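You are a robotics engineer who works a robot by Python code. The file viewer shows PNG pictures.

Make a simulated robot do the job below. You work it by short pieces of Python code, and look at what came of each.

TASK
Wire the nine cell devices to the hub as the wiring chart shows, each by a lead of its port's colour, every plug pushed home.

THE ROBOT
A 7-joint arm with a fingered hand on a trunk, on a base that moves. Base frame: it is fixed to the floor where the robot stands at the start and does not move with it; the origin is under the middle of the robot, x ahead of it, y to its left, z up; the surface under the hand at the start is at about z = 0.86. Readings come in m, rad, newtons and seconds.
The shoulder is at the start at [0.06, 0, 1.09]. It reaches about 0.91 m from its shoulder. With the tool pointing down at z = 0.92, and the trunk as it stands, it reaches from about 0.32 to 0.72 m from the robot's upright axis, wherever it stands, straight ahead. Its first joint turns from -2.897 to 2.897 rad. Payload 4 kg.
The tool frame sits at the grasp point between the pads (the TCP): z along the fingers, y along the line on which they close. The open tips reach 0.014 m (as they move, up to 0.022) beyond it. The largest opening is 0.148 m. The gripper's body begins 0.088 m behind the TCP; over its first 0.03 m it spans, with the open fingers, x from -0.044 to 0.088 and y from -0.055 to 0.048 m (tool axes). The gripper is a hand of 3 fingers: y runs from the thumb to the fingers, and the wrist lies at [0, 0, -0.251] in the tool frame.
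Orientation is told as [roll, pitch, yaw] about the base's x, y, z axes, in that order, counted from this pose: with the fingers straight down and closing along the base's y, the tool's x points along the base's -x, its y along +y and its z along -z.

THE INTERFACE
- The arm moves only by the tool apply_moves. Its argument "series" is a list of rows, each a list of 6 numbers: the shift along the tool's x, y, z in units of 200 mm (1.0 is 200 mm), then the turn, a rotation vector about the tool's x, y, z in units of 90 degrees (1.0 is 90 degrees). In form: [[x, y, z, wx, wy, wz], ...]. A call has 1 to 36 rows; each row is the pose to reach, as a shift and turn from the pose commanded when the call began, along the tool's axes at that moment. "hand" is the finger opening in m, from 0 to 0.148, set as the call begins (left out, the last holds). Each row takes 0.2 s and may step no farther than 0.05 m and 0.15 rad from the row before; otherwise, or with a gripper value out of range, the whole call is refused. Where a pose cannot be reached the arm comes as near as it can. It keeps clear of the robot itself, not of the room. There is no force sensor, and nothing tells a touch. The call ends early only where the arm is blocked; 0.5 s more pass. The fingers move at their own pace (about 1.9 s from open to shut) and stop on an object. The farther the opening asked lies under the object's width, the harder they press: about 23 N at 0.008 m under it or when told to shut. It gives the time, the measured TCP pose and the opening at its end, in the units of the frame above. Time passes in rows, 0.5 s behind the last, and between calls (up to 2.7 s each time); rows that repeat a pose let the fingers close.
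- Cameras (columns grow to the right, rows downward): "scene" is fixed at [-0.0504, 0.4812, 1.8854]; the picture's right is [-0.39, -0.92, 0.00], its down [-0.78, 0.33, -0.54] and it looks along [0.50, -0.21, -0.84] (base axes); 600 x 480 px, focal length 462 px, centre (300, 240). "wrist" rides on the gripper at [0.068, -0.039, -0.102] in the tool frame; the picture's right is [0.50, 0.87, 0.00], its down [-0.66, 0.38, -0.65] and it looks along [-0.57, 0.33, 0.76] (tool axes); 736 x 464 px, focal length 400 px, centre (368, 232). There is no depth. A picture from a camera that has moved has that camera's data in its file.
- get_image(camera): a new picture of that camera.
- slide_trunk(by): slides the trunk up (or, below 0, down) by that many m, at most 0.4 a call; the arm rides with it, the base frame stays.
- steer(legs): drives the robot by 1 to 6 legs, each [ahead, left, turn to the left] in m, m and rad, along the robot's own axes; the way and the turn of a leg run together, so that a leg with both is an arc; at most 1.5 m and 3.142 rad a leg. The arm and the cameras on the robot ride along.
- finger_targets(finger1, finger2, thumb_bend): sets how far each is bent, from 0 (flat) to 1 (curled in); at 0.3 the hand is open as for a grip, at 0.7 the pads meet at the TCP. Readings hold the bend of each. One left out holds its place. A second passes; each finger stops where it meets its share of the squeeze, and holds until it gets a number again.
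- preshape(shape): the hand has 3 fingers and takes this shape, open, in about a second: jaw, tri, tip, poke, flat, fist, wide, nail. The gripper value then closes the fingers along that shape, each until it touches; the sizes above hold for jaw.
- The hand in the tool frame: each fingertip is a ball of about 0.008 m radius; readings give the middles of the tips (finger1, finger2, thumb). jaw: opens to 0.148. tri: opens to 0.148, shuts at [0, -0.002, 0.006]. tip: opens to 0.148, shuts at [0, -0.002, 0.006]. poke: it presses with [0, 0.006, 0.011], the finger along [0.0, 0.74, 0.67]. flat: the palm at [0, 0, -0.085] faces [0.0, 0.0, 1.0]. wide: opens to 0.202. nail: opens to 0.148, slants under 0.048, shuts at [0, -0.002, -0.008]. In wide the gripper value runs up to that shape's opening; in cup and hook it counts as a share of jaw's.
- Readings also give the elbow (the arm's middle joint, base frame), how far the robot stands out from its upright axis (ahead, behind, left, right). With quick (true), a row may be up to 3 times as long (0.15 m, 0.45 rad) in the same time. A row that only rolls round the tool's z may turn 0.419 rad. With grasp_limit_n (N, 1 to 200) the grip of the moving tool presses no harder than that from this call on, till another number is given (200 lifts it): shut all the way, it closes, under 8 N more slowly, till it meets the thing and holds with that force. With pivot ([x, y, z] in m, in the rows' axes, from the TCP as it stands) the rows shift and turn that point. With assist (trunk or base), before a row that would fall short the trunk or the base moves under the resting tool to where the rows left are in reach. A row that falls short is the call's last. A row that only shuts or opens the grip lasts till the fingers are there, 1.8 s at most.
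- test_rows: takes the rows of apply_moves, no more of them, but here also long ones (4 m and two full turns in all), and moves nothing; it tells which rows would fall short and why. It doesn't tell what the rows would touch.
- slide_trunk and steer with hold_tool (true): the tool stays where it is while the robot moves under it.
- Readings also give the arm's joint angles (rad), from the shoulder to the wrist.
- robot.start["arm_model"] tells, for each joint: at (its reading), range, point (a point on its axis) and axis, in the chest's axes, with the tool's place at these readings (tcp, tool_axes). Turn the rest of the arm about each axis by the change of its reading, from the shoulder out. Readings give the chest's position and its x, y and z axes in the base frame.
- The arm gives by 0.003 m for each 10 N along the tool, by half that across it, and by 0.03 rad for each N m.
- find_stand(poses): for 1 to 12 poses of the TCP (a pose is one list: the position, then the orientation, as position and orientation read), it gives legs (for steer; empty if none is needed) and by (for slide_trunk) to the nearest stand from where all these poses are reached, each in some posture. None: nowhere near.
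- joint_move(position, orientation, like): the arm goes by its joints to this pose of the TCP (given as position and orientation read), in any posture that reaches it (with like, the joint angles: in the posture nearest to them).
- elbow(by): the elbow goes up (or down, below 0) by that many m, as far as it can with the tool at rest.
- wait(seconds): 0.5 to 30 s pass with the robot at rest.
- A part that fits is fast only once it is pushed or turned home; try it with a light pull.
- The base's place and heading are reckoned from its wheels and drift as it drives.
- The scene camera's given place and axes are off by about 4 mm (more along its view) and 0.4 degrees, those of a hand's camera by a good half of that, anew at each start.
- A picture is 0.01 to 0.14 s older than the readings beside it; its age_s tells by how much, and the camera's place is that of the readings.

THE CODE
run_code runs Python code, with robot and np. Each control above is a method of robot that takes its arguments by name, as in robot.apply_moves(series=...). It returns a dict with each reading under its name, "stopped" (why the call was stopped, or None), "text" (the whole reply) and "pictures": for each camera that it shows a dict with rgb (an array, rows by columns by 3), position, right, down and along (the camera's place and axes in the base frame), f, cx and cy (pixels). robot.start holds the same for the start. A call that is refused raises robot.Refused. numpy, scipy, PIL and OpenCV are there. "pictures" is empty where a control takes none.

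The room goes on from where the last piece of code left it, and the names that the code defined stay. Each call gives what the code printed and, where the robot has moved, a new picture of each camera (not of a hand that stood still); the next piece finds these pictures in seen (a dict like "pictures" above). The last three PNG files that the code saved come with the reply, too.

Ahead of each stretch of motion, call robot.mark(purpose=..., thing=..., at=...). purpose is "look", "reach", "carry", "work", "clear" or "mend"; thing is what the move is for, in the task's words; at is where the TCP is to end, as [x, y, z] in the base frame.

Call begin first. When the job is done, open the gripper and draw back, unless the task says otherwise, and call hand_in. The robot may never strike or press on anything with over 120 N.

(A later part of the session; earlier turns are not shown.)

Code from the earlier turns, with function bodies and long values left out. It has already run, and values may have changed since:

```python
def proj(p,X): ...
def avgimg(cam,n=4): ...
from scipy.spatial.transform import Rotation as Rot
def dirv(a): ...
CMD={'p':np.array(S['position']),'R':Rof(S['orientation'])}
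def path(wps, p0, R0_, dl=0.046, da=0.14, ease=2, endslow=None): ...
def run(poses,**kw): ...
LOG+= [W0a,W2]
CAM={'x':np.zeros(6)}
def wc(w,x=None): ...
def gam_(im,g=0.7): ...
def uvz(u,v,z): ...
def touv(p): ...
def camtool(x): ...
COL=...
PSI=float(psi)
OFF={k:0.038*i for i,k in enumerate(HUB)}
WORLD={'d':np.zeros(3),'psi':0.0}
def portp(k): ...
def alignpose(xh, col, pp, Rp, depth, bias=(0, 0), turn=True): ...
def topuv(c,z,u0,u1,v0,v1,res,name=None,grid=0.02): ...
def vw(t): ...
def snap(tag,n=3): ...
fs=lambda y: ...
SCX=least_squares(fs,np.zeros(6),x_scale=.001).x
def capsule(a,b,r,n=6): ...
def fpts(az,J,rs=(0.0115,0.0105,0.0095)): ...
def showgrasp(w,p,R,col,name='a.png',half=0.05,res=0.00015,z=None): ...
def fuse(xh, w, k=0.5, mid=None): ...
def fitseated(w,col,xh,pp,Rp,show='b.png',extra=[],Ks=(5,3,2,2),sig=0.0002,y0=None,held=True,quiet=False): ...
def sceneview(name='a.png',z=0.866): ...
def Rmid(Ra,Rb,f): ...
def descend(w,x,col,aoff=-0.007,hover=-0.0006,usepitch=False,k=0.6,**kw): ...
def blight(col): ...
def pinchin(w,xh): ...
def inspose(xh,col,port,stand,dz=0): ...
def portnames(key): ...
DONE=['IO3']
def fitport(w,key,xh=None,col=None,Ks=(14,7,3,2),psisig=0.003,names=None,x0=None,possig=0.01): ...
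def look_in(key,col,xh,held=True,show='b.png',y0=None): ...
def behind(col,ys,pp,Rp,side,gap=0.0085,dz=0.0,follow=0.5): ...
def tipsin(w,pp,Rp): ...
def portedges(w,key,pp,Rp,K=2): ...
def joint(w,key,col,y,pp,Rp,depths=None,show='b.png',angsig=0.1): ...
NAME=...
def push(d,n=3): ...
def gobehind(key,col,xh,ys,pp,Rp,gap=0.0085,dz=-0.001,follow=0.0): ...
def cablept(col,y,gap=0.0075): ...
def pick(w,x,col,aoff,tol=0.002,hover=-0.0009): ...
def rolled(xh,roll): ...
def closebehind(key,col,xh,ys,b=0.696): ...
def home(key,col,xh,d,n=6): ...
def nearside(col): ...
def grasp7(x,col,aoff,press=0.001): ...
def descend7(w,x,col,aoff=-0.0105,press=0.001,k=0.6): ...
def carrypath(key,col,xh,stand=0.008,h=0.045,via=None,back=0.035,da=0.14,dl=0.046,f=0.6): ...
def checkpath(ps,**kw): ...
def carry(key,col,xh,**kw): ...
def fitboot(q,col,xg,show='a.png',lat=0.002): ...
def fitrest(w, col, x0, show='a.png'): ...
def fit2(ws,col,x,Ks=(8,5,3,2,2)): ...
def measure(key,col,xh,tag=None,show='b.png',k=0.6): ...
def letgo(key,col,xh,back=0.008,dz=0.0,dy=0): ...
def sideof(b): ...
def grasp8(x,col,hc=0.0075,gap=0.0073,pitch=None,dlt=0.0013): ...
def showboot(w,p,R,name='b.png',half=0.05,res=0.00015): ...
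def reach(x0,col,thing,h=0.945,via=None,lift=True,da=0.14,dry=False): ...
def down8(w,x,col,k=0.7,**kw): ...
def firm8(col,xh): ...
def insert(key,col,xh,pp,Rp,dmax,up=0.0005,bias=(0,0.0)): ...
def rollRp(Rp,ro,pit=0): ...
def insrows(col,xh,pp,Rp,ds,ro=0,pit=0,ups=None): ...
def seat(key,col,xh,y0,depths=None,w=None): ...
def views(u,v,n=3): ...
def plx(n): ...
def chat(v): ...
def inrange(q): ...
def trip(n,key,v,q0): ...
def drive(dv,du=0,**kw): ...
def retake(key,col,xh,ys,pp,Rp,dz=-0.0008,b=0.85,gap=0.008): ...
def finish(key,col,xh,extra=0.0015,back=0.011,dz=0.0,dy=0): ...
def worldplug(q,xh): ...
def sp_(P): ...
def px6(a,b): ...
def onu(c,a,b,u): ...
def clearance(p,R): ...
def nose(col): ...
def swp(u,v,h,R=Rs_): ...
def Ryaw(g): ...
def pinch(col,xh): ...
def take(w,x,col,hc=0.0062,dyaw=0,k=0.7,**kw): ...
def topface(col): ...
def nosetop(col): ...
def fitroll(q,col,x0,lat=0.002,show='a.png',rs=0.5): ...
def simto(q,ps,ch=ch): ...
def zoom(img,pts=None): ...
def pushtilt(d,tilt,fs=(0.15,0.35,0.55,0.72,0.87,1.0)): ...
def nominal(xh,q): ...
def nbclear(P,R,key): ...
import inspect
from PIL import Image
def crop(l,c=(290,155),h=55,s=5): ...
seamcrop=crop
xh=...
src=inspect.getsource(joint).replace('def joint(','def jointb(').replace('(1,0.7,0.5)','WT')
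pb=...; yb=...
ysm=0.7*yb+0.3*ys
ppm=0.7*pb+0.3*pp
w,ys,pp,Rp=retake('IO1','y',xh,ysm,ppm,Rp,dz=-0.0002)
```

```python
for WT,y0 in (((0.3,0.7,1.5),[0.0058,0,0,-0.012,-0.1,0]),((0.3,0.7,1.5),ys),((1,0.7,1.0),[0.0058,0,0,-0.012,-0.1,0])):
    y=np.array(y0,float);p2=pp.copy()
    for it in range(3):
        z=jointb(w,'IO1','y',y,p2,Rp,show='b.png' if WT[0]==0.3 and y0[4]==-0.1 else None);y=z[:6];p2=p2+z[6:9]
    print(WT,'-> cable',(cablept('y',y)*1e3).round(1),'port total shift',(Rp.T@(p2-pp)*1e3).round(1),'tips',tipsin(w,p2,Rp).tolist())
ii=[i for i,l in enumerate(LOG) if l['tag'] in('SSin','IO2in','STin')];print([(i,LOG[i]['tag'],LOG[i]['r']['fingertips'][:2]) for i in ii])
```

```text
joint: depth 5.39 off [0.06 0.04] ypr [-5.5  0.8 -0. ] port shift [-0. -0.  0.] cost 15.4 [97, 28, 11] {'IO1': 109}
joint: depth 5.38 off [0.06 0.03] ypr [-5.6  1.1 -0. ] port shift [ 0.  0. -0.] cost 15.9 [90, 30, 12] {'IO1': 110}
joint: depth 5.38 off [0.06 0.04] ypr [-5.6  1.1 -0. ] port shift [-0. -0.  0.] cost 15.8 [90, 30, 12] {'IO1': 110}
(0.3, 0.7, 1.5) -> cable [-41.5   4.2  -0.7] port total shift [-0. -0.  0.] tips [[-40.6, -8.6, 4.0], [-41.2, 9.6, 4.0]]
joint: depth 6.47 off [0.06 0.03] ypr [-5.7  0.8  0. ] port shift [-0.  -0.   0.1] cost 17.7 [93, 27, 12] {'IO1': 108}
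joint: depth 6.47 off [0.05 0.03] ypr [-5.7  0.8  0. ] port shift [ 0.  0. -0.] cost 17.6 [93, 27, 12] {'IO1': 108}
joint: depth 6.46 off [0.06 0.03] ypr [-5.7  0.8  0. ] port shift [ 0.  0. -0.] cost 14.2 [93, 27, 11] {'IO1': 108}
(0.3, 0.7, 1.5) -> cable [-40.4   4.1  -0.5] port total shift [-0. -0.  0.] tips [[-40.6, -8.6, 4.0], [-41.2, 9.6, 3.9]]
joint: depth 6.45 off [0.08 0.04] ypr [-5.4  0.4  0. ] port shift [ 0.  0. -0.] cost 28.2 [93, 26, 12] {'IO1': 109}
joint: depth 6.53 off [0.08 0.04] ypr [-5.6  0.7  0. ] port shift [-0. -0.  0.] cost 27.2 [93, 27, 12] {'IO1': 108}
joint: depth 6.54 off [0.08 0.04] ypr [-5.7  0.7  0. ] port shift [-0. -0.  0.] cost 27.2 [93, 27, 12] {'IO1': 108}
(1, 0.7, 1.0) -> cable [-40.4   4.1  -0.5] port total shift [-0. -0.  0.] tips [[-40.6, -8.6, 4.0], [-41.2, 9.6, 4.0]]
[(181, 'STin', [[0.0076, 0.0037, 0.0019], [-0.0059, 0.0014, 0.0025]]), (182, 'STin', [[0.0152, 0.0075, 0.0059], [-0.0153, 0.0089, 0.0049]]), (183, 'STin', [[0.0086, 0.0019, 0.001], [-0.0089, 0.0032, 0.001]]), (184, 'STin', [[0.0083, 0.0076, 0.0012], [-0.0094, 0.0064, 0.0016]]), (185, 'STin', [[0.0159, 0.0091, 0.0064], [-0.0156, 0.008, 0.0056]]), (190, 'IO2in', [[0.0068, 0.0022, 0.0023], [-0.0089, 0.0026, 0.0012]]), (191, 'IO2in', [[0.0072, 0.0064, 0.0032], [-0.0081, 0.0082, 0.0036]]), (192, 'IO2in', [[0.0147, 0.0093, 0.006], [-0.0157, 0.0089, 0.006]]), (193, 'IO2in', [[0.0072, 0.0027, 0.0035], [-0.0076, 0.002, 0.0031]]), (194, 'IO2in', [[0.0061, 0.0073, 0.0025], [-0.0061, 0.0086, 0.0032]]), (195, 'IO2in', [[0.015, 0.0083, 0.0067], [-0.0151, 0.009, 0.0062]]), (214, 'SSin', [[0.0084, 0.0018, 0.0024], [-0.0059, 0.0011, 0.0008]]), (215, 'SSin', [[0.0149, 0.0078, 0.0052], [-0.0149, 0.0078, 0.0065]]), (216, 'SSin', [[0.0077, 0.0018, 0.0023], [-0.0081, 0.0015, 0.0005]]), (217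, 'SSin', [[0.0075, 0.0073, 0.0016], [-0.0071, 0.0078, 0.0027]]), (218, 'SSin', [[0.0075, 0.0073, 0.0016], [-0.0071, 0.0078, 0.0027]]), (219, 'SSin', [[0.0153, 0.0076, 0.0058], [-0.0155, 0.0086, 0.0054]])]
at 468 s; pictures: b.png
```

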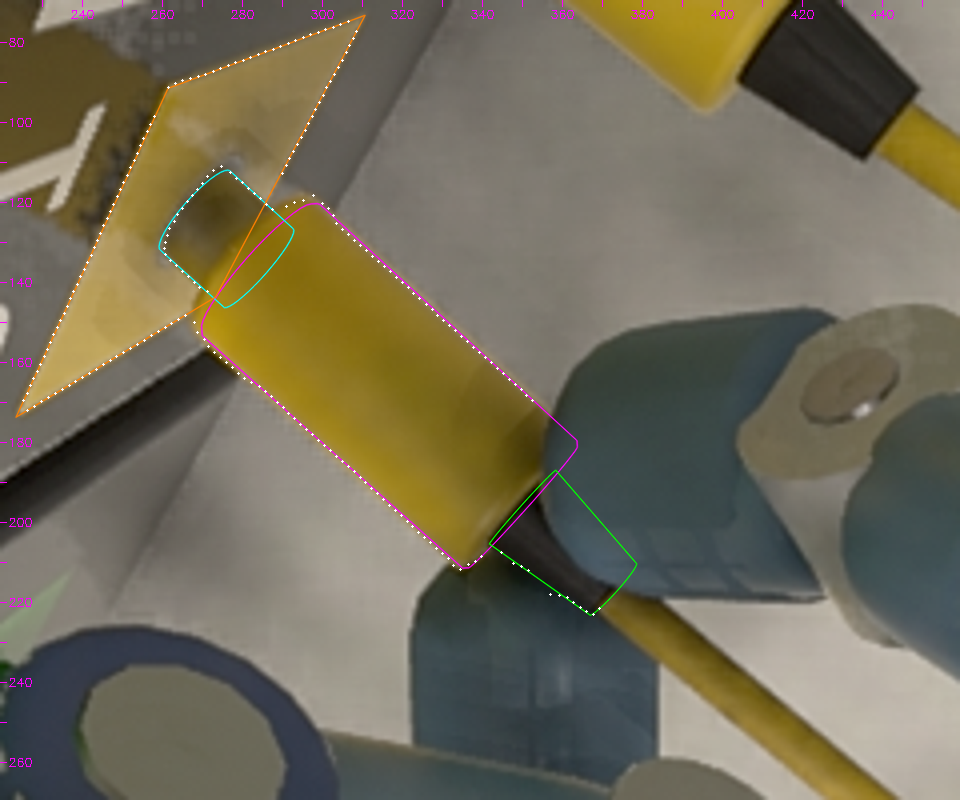

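```python
Rs=CMD['R']@Rp;p0_=CMD['p'].copy()
ds=[[0.0015,-0.0003,-0.002],[0.0042,-0.0006,-0.0031],[0.0073,-0.0007,-0.0032],[0.010,-0.0007,-0.003],[0.0122,-0.0007,-0.0028],[0.014,-0.0007,-0.0027]]
robot.mark(purpose='work',thing='plug into '+NAME['IO1'],at=list(map(float,p0_+Rs@np.array(ds[-1]))))
run([(p0_+Rs@np.array(d),CMD['R']) for d in ds])
w,ys,pp,Rp=seat('IO1','y',xh,[(0.0078,0.0),(0.0113,0.0)]);print('cable',(cablept('y',ys)*1e3).round(1))
Image.fromarray(np.hstack([seamcrop(LOG[218],(290,140)),seamcrop(LOG[-1],(290,140))])).save('a.png')
```

```text
t 470.1 p [0.6092 0.4904 0.9048] err mm [-3.6 -1.1 -0.3] rot [-0.003  0.004 -0.001] q [ 0.32  1.07  0.9   1.23  2.19 -0.87  0.35] chest [-0.1076, 0.3811, 1.0912] bend [0.7, 0.69, 1.0] tips [[0.0078, 0.007, 0.0028], [-0.0077, 0.0066, 0.0038], [-0.0004, 0.0267, -0.0406]]
port IO1 shift uvz mm [-0.5 -0.   1.4] rot [-0.      0.0001 -0.0002] {'IO1': (79, 0.95)}
seated: depth mm 11.6 of 11.8 off [0. 0.] ypr [-8.   8.4  0. ] pinch in plug [-18.7  -4.1   5.1] [(85, 0.84), 0, (5, 0.8)]
joint: depth 11.35 off [0.06 0.02] ypr [-5.2  4.9  0. ] port shift [ 0.3  0.8 -1.1] cost 18.4 [85, 0, 6] {'IO1': 66}
tips [[-33.8, -8.0, 1.7], [-33.7, 7.6, 1.0]]
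cable [-35.5   3.3  -3. ]
at 470 s; pictures: scene, wrist, b.png, a.png
```

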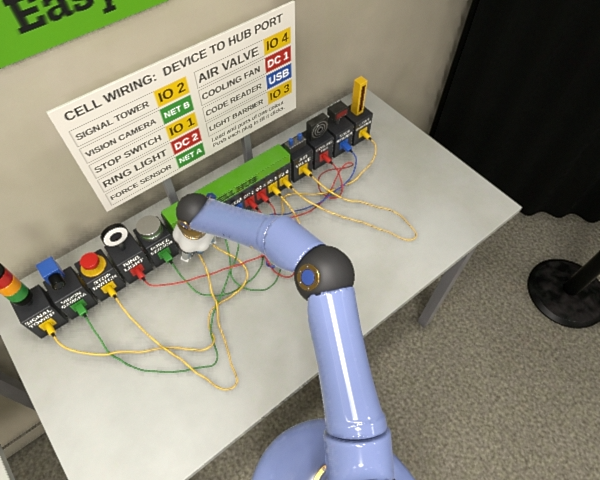

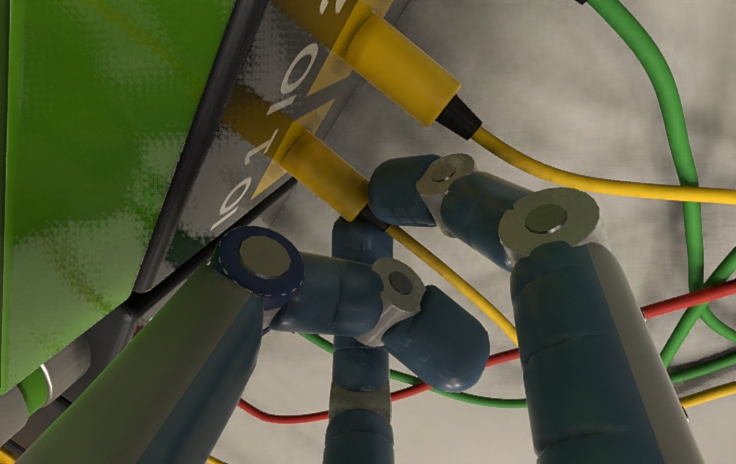

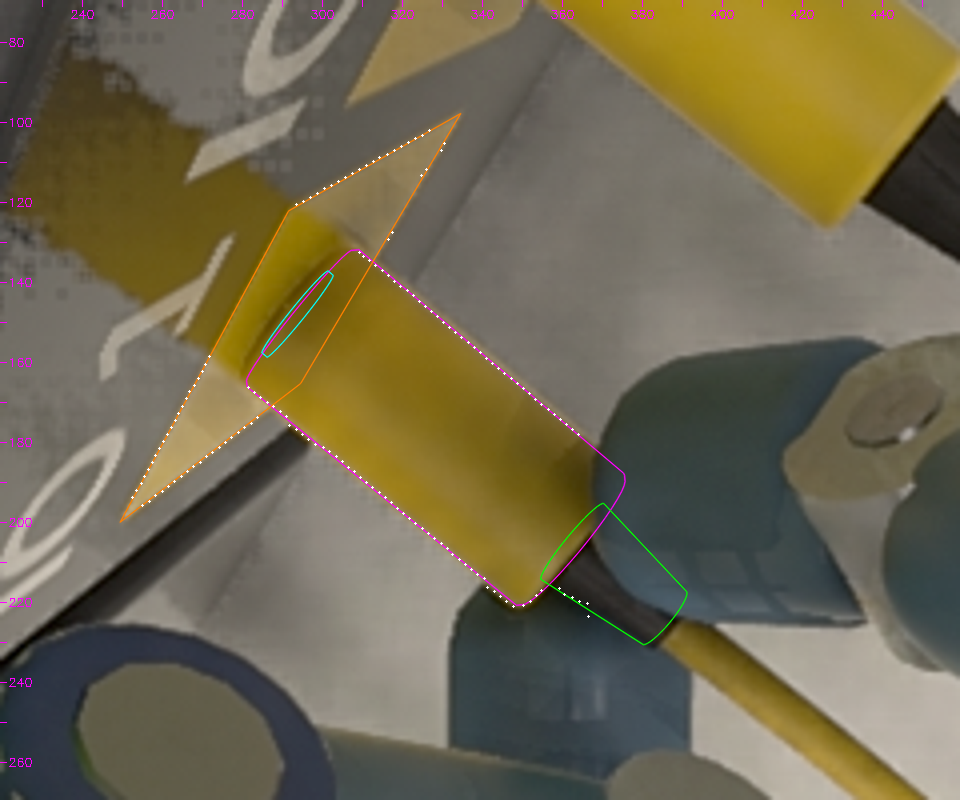

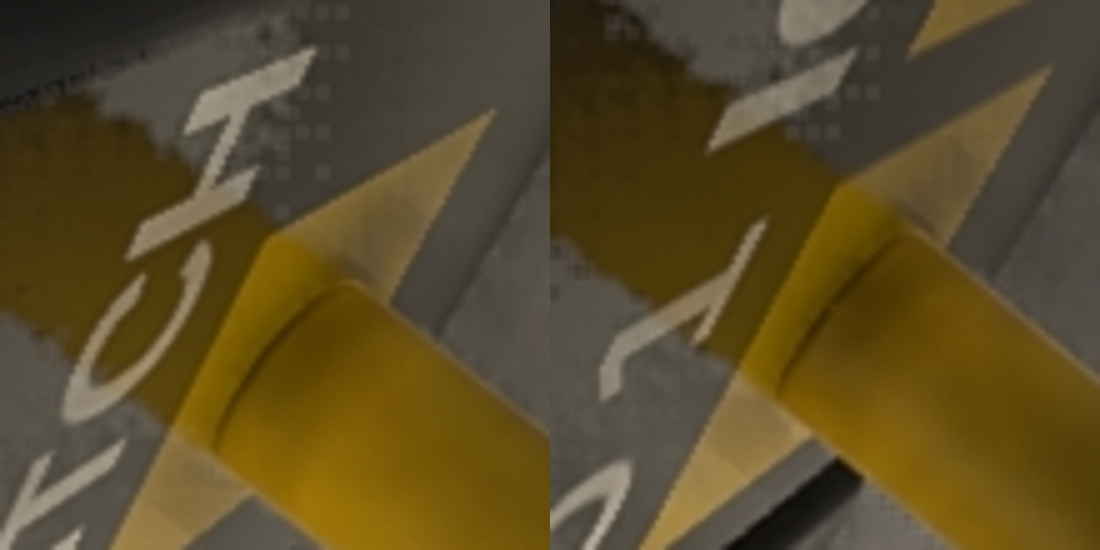

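```python
w,ys,pp,Rp=finish('IO1','y',xh,extra=0,back=0.012,dz=0.0)
WT=(0.2,0.7,1.5);y=ys.copy();p2=pp.copy()
for it in range(2):
    z=jointb(w,'IO1','y',y,p2,Rp);y=z[:6];p2=p2+z[6:9]
crop(gam_(w['rgb']),220,0,460,230,4,'a.png');
```

```text
t 470.9 p [0.6024 0.4909 0.9044] err mm [ 1.2  2.5 -0.7] rot [-0.    -0.003  0.   ] q [ 0.35  1.04  0.9   1.29  2.18 -0.83  0.38] chest [-0.1058, 0.3819, 1.0904] bend [0.71, 0.71, 1.0] tips [[0.0091, 0.002, 0.0018], [-0.0089, 0.0015, 0.0031], [-0.0004, 0.0267, -0.0406]]
t 472.1 p [0.6008 0.4885 0.9067] err mm [-0.4  0.1  1.6] rot [-0.001 -0.001  0.   ] q [ 0.35  1.04  0.9   1.29  2.18 -0.84  0.38] chest [-0.1068, 0.3814, 1.0895] bend [0.65, 0.65, 1.0] tips [[0.0145, 0.0092, 0.0055], [-0.015, 0.0091, 0.0061], [-0.0001, 0.0283, -0.0385]]
port IO1 shift uvz mm [-0.2 -0.   0.9] rot [-0.      0.0002 -0.0007] {'IO1': (59, 1.0)}
seated: depth mm 11.3 of 11.8 off [0. 0.] ypr [-5.4  3.  -0. ] pinch in plug [-28.2  -3.    0.2] [(93, 0.85), 0, (38, 0.61)]
joint: depth 11.26 off [0.08 0.05] ypr [-4.9  2.8  0. ] port shift [0.  0.1 0. ] cost 27.2 [92, 0, 38] {'IO1': 86}
tips [[-42.3, -13.8, -1.8], [-43.1, 15.7, -2.3]]
joint: depth 11.30 off [0. 0.] ypr [ 0.4 -5.6  0. ] port shift [-0.  -0.1  0.1] cost 5.4 [94, 0, 38] {'IO1': 86}
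joint: depth 11.31 off [0. 0.] ypr [ 0.4 -5.7  0. ] port shift [-0. -0.  0.] cost 5.4 [94, 0, 38] {'IO1': 86}
at 472 s; pictures: scene, wrist, b.png, a.png
```

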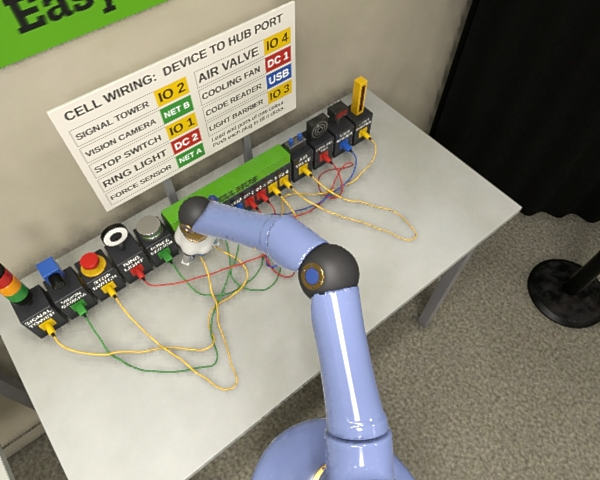

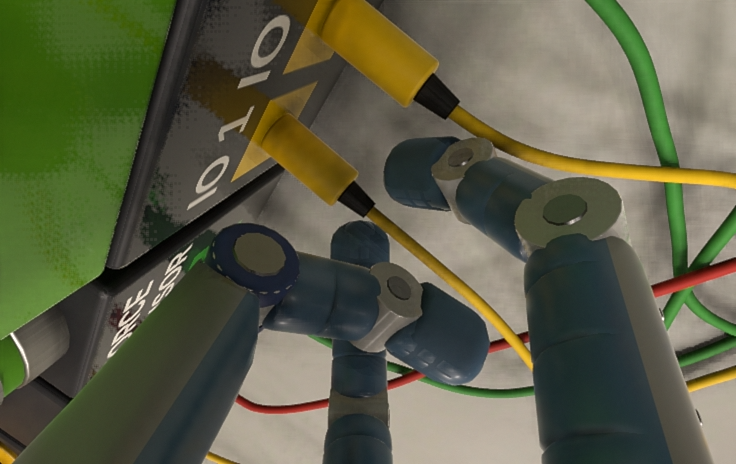

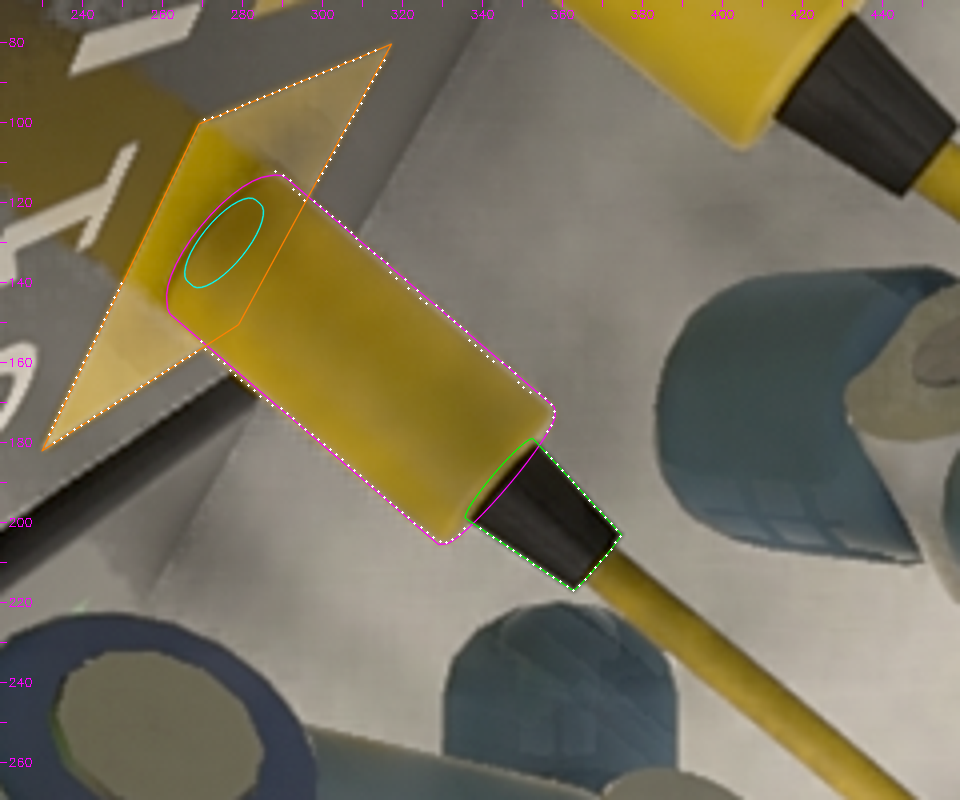

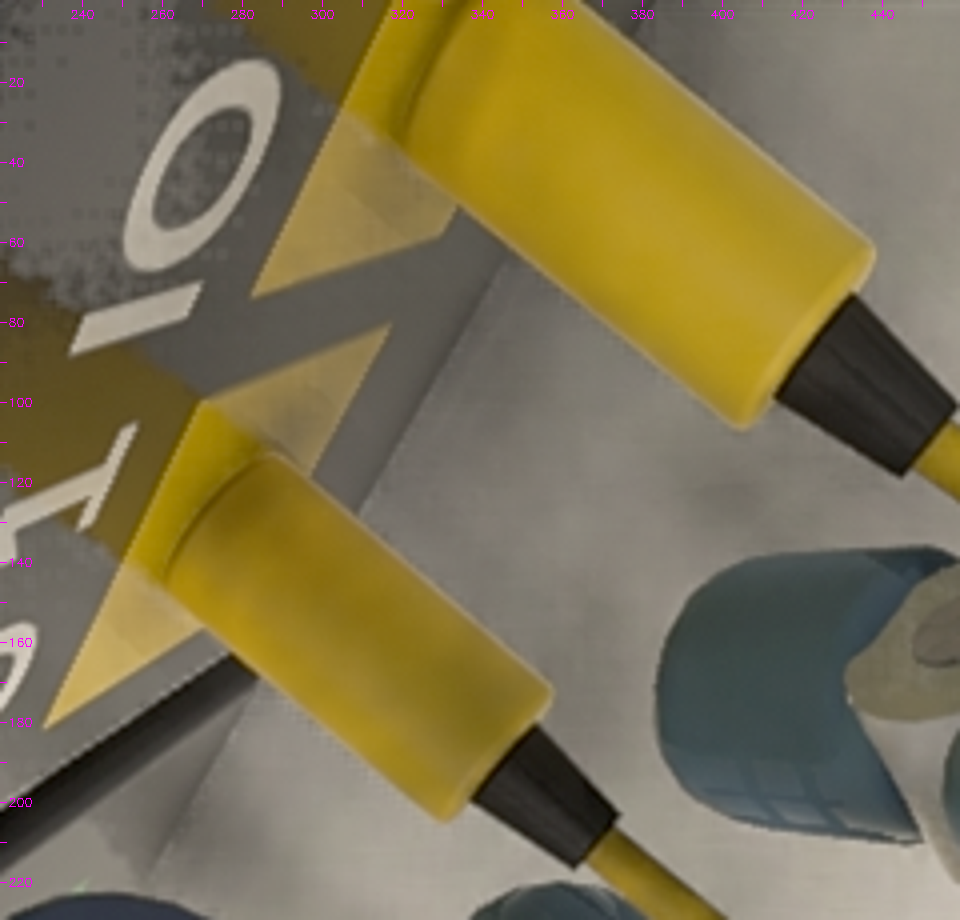

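```python
import io,contextlib
last={}
for i,l in enumerate(LOG):
    if l['tag'] in('IO3in','LBin','AVin','IO4in','STin','IO2in','SSin','IO1in'): last[l['tag']]=i
print(last)
ims=[]
for t,i in last.items():
    key=t[:-2];l=LOG[i];f=io.StringIO()
    try:
        with contextlib.redirect_stdout(f):
            # port in the tool frame: start from the last measured one, since the hand stands alike at each port
            best=None
            for dx in(-0.004,0,0.004):
              for dz in(-0.004,0,0.004):
                p2=pp+Rp@np.array([dx,0,dz]);E=portedges(l,key,p2,Rp,7)
                n=sum(len(e) for e in E.values())
                if best is None or n>best[0]: best=(n,p2)
        ims.append(crop(gam_(l['rgb']),220,60,420,240,2,None,tick=0))
    except Exception as e: print(t,e)
Image.fromarray(np.vstack([np.hstack(ims[:4]),np.hstack(ims[4:8])])).save('a.png')
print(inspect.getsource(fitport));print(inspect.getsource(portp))
```

```text
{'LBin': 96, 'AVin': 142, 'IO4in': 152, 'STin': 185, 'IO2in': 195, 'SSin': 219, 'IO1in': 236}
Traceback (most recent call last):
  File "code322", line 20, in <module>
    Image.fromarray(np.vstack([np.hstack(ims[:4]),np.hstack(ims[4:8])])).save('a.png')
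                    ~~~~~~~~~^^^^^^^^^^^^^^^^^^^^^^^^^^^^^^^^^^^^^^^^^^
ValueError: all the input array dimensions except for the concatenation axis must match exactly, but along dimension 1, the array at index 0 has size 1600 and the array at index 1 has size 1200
at 472 s; pictures: none, as the robot has not moved
```

```python
ims.append(np.zeros_like(ims[0]))
Image.fromarray(np.vstack([np.hstack(ims[:4]),np.hstack(ims[4:8])])).save('a.png')
print(WORLD)
```

```text
{'d': array([-0.0003, -0.0003,  0.0003]), 'psi': 0.0}
at 472 s; pictures: a.png
```

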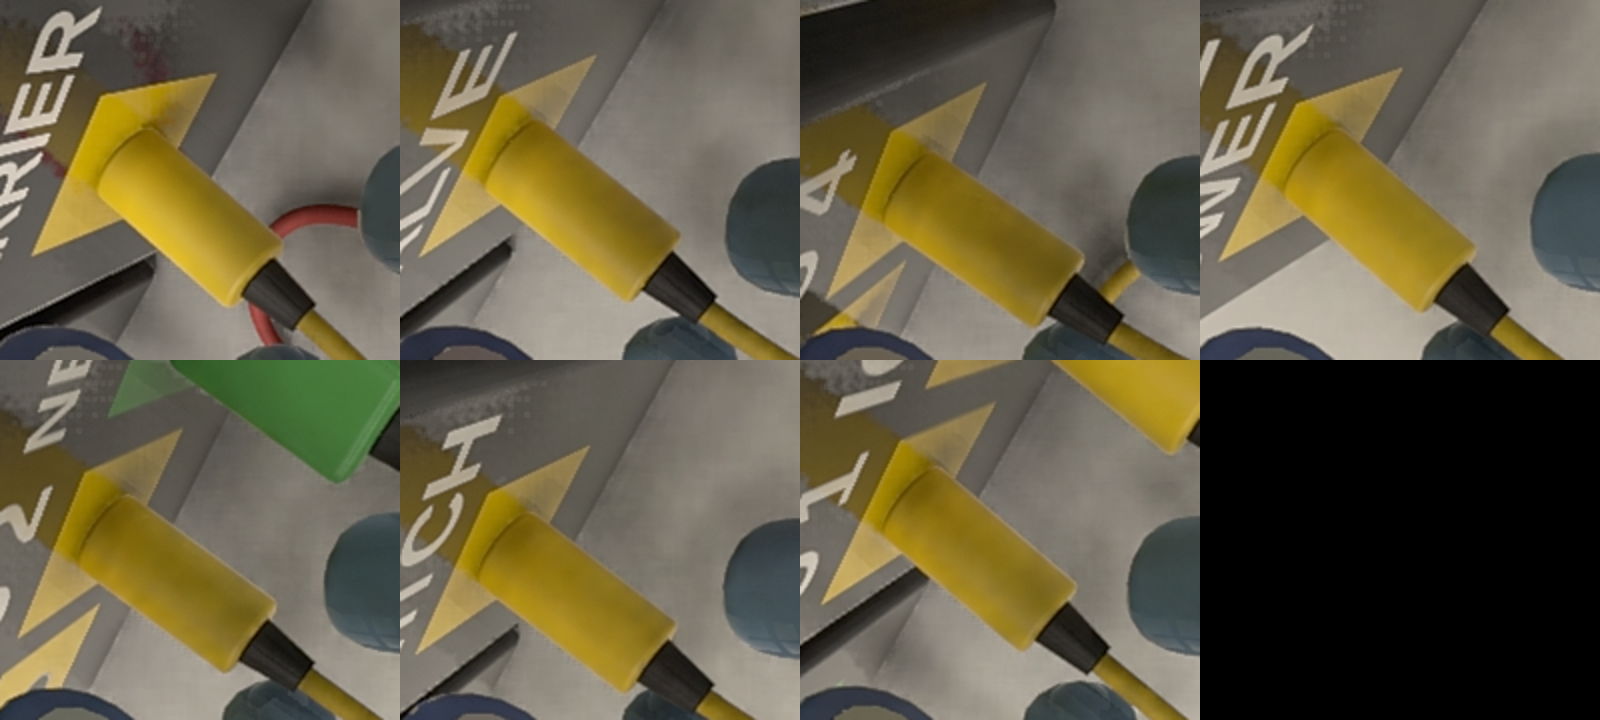

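```python
keep=(w,ys,pp,Rp)
for t in('STin','IO2in','SSin','IO1in'):
    key=t[:-2];l=LOG[last[t]];f=io.StringIO()
    with contextlib.redirect_stdout(f):
        _,y1,p1,R1=seat(key,'y',xh,[(0.0113,0.0)],w=l)
        WT=(0.2,0.7,1.5);y=y1.copy();p2=p1.copy()
        for it in range(2):
            z=jointb(l,key,'y',y,p2,R1,show=None);y=z[:6];p2=p2+z[6:9]
    cam=R1.T@(camtool(CAM['x'])['position']-p2);n=np.array([cam[2],-cam[1]]);n/=np.linalg.norm(n)
    print(key,'depth',round(y1[0]*1e3,2),round(y[0]*1e3,2),'ypr',np.degrees(y1[3:5]).round(1),np.degrees(y[3:5]).round(1),'visible tail offset mm',round(float(cablept('y',y)[1:]@n*1e3),2))
w,ys,pp,Rp=keep
```

```text
ST depth 11.45 11.48 ypr [-3.8  3.9] [ 2.6 -5.5] visible tail offset mm 0.58
IO2 depth 10.94 10.97 ypr [-3.5  3.6] [ 0.4 -2.6] visible tail offset mm 0.68
SS depth 11.29 11.37 ypr [-3.1  3.8] [ 3.  -5.6] visible tail offset mm 0.42
IO1 depth 11.26 11.31 ypr [-4.9  2.9] [ 0.4 -5.7] visible tail offset mm 1.63
at 472 s; pictures: b.png
```

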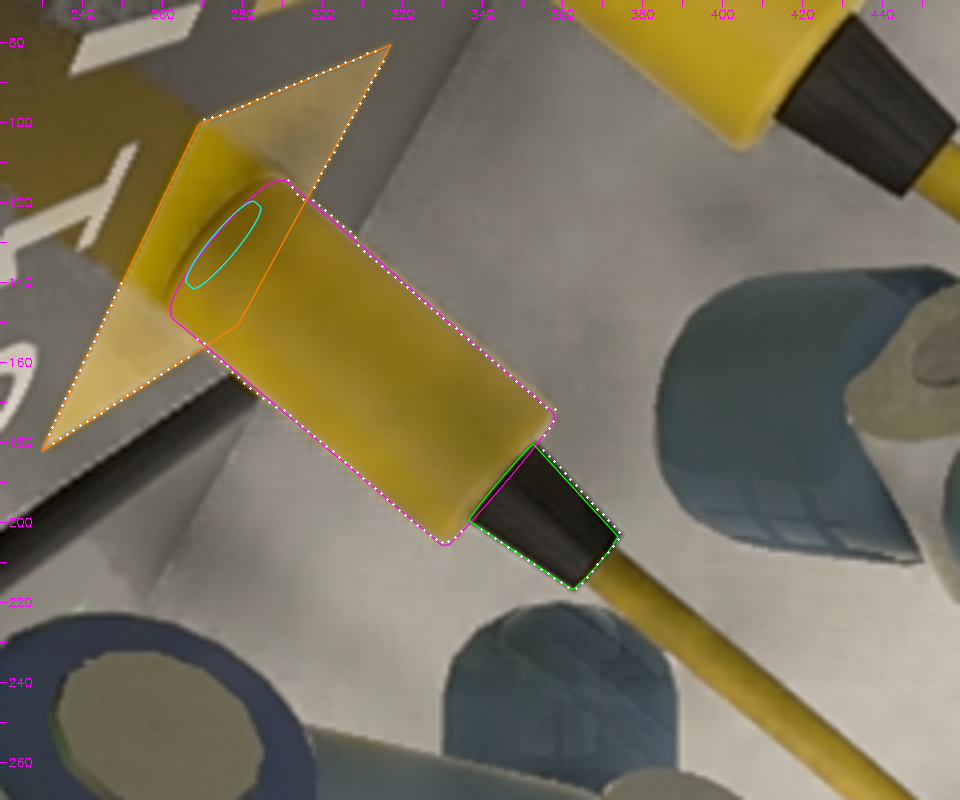

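```python
DONE.append('IO1')
U=dirv(PSI);p0,R0=CMD['p'].copy(),CMD['R'].copy()
zt=R0[:,2];ax=np.cross(zt,[0,0,-1.]);Rv=Rot.from_rotvec(ax/np.linalg.norm(ax)*np.arccos(-zt[2])).as_matrix()@R0
Pend=uvz(0.41,0.18,1.0)
ps=path([(p0-0.012*U+[0,0,0.024],R0),(uvz(0.62,0.29,0.975),Rmid(R0,Rv,0.3)),(Pend,Rv)],p0,R0,dl=0.044)
for p,R in ps: print(np.round(touv(p),3))
k=next(i for i,(p,R) in enumerate(ps) if touv(p)[0]<0.6)+1
if checkpath(ps):
    robot.mark(purpose='clear',thing='plug in '+NAME['IO1'],at=list(map(float,Pend)))
    run(ps[:k]);run(ps[k:],hand=0.12)
    sceneview('c.png')
    im=avgimg('scene',8)['rgb'];crop(im.astype(np.uint8),0,70,400,350,4,'a.png',tick=0);
```

```text
[0.703 0.314 0.917]
[0.687 0.312 0.939]
[0.656 0.303 0.961]
[0.621 0.29  0.975]
[0.584 0.275 0.983]
[0.548 0.259 0.989]
[0.513 0.241 0.994]
[0.478 0.222 0.997]
[0.444 0.202 0.999]
[0.421 0.187 1.   ]
[0.41 0.18 1.  ]
rows 11 min clearance 21.3 every row is in reach
t 473.5 p [0.495  0.4181 0.9817] err mm [ 3.5 -1.  -0.8] rot [ 0.026 -0.26   1.879] q [ 0.66  0.77  1.06  1.61  2.37 -0.99  0.29] chest [-0.1065, 0.3815, 1.0895] bend [0.65, 0.65, 1.0] tips [[0.0145, 0.0092, 0.0055], [-0.015, 0.0091, 0.0061], [-0.0003, 0.0286, -0.0395]]
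t 475.1 p [0.348  0.2819 1.0033] err mm [-0.4  0.6  3.3] rot [ 0.399 -0.138  1.854] q [ 1.23  0.55  1.26  1.93  2.55 -1.1  -0.03] chest [-0.1067, 0.3813, 1.0895] bend [0.37, 0.38, 0.39] tips [[0.059, 0.0339, 0.0062], [-0.0585, 0.0348, 0.0059], [0.0009, -0.0684, 0.006]]
at 475 s; pictures: scene, wrist, c.png, a.png
```

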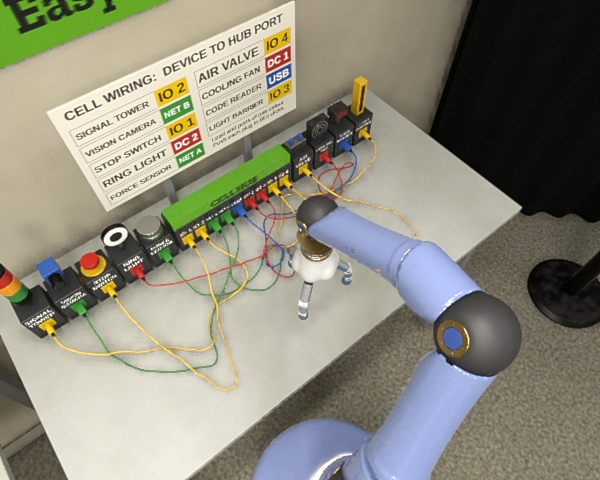

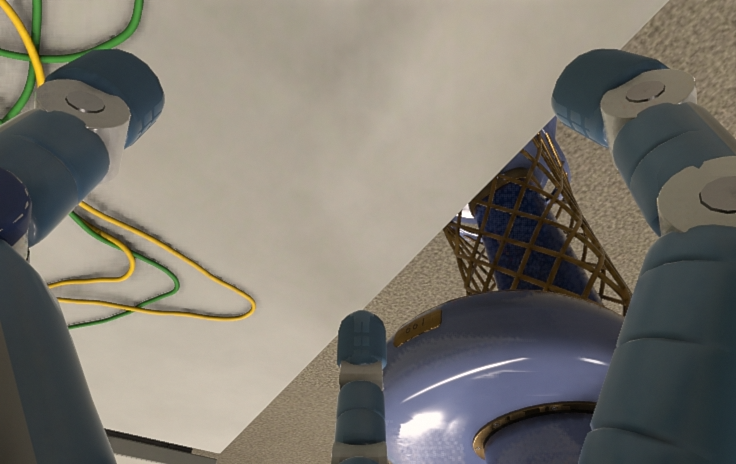

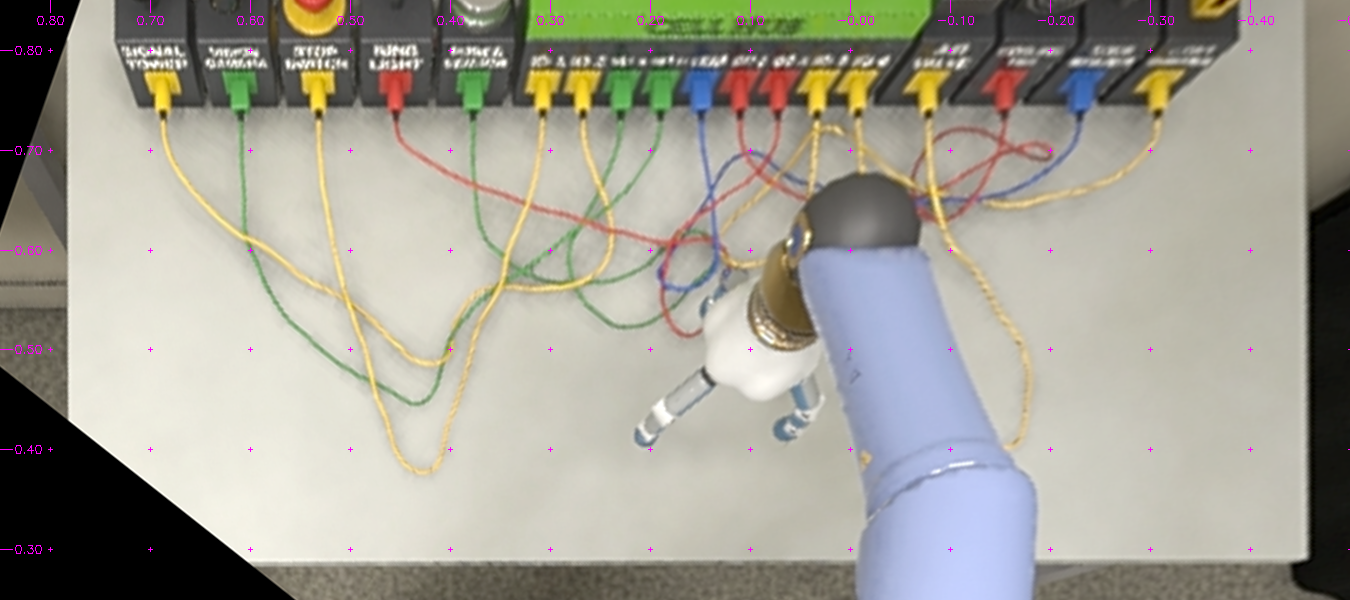

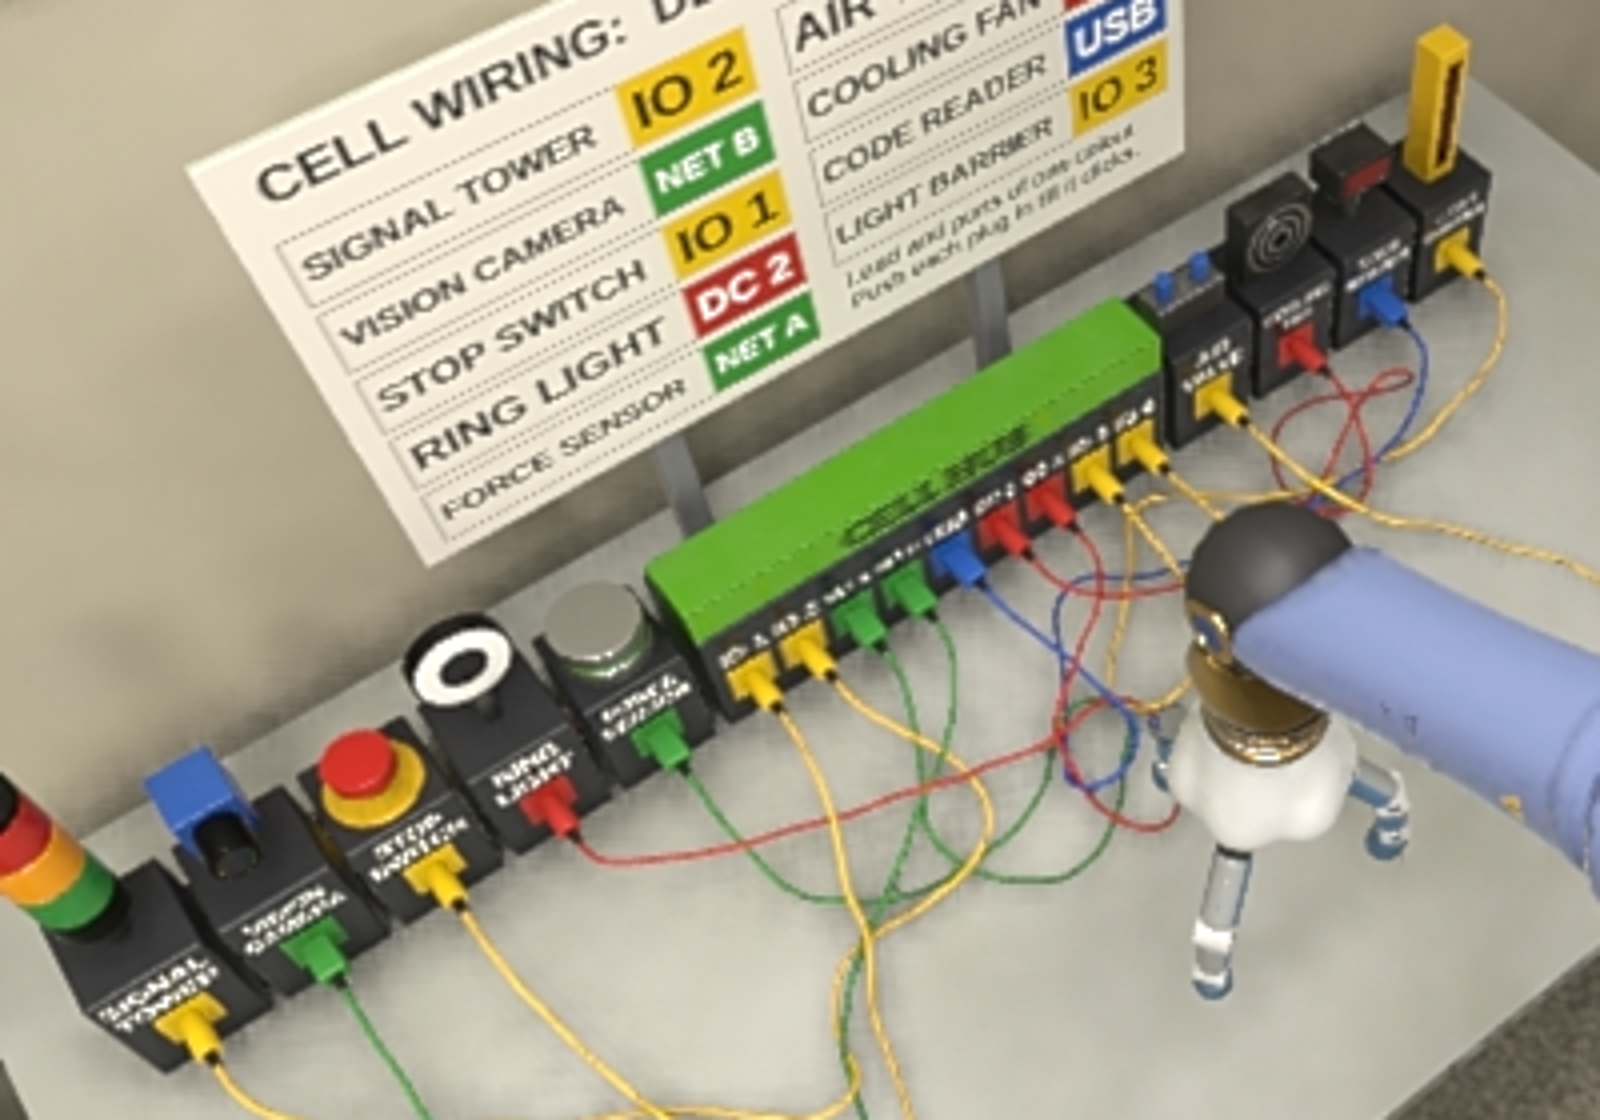

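```python
p=wc(avgimg('scene',12),SCX)
topuv(p,0.8997,0.68,0.77,0.16,0.72,0.0004,'a.png',0.02)
topuv(p,0.8997,0.68,0.77,-0.35,0.21,0.0004,'b.png',0.02)
from scipy.ndimage import map_coordinates as mc
g=p['rgb'].astype(float).max(-1)
for k in sorted(OFF,key=lambda k:-OFF[k]):
    P0=portp(k);s=np.arange(0.022,0.055,0.0002)
    best=None
    for dv in np.arange(-0.003,0.0031,0.0005):
        pts=P0-np.outer(s,dirv(PSI))+dirv(PSI+np.pi/2)*dv;uv=proj(p,pts);val=mc(g,[uv[:,1]-0.5,uv[:,0]-0.5],order=3)
        if best is None or val.min()<best[0]: best=(val.min(),s[val.argmin()],dv)
    print(k,COL[k],'boot centre from face mm %.1f'%(best[1]*1e3),'lat %.1f'%(best[2]*1e3))
```

```text
ST y boot centre from face mm 31.2 lat 0.0
VC g boot centre from face mm 33.4 lat -1.0
SS y boot centre from face mm 31.0 lat -1.0
RL r boot centre from face mm 33.2 lat -0.5
FS g boot centre from face mm 31.8 lat 0.0
IO1 y boot centre from face mm 30.0 lat 0.5
IO2 y boot centre from face mm 31.0 lat -0.5
NA g boot centre from face mm 31.2 lat 2.0
NB g boot centre from face mm 32.2 lat 0.5
USB b boot centre from face mm 32.6 lat -0.5
DC1 r boot centre from face mm 31.8 lat 0.0
DC2 r boot centre from face mm 32.4 lat 1.0
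IO3 y boot centre from face mm 32.0 lat 1.0
IO4 y boot centre from face mm 30.8 lat -0.5
AV y boot centre from face mm 31.4 lat -0.5
CF r boot centre from face mm 31.8 lat 1.0
CR b boot centre from face mm 34.0 lat 3.0
LB y boot centre from face mm 30.6 lat 3.0
at 475 s; pictures: a.png, b.png
```

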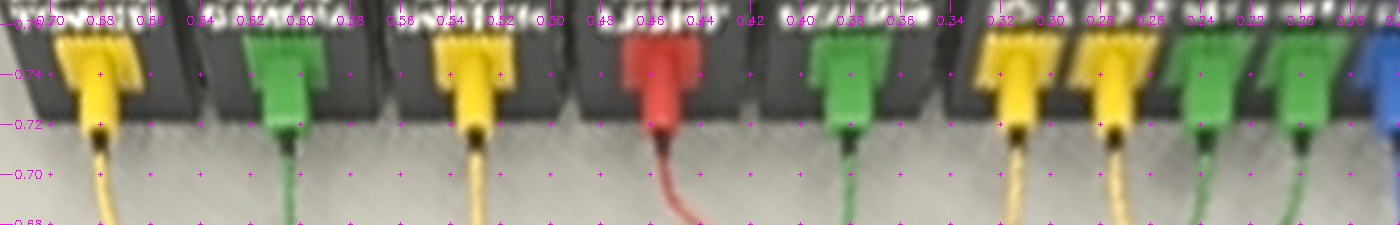

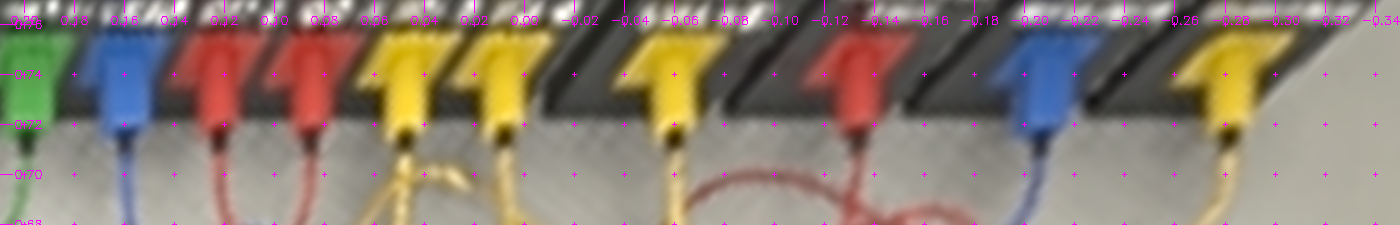

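Request:
hand_in()

```text
Handed in.
```

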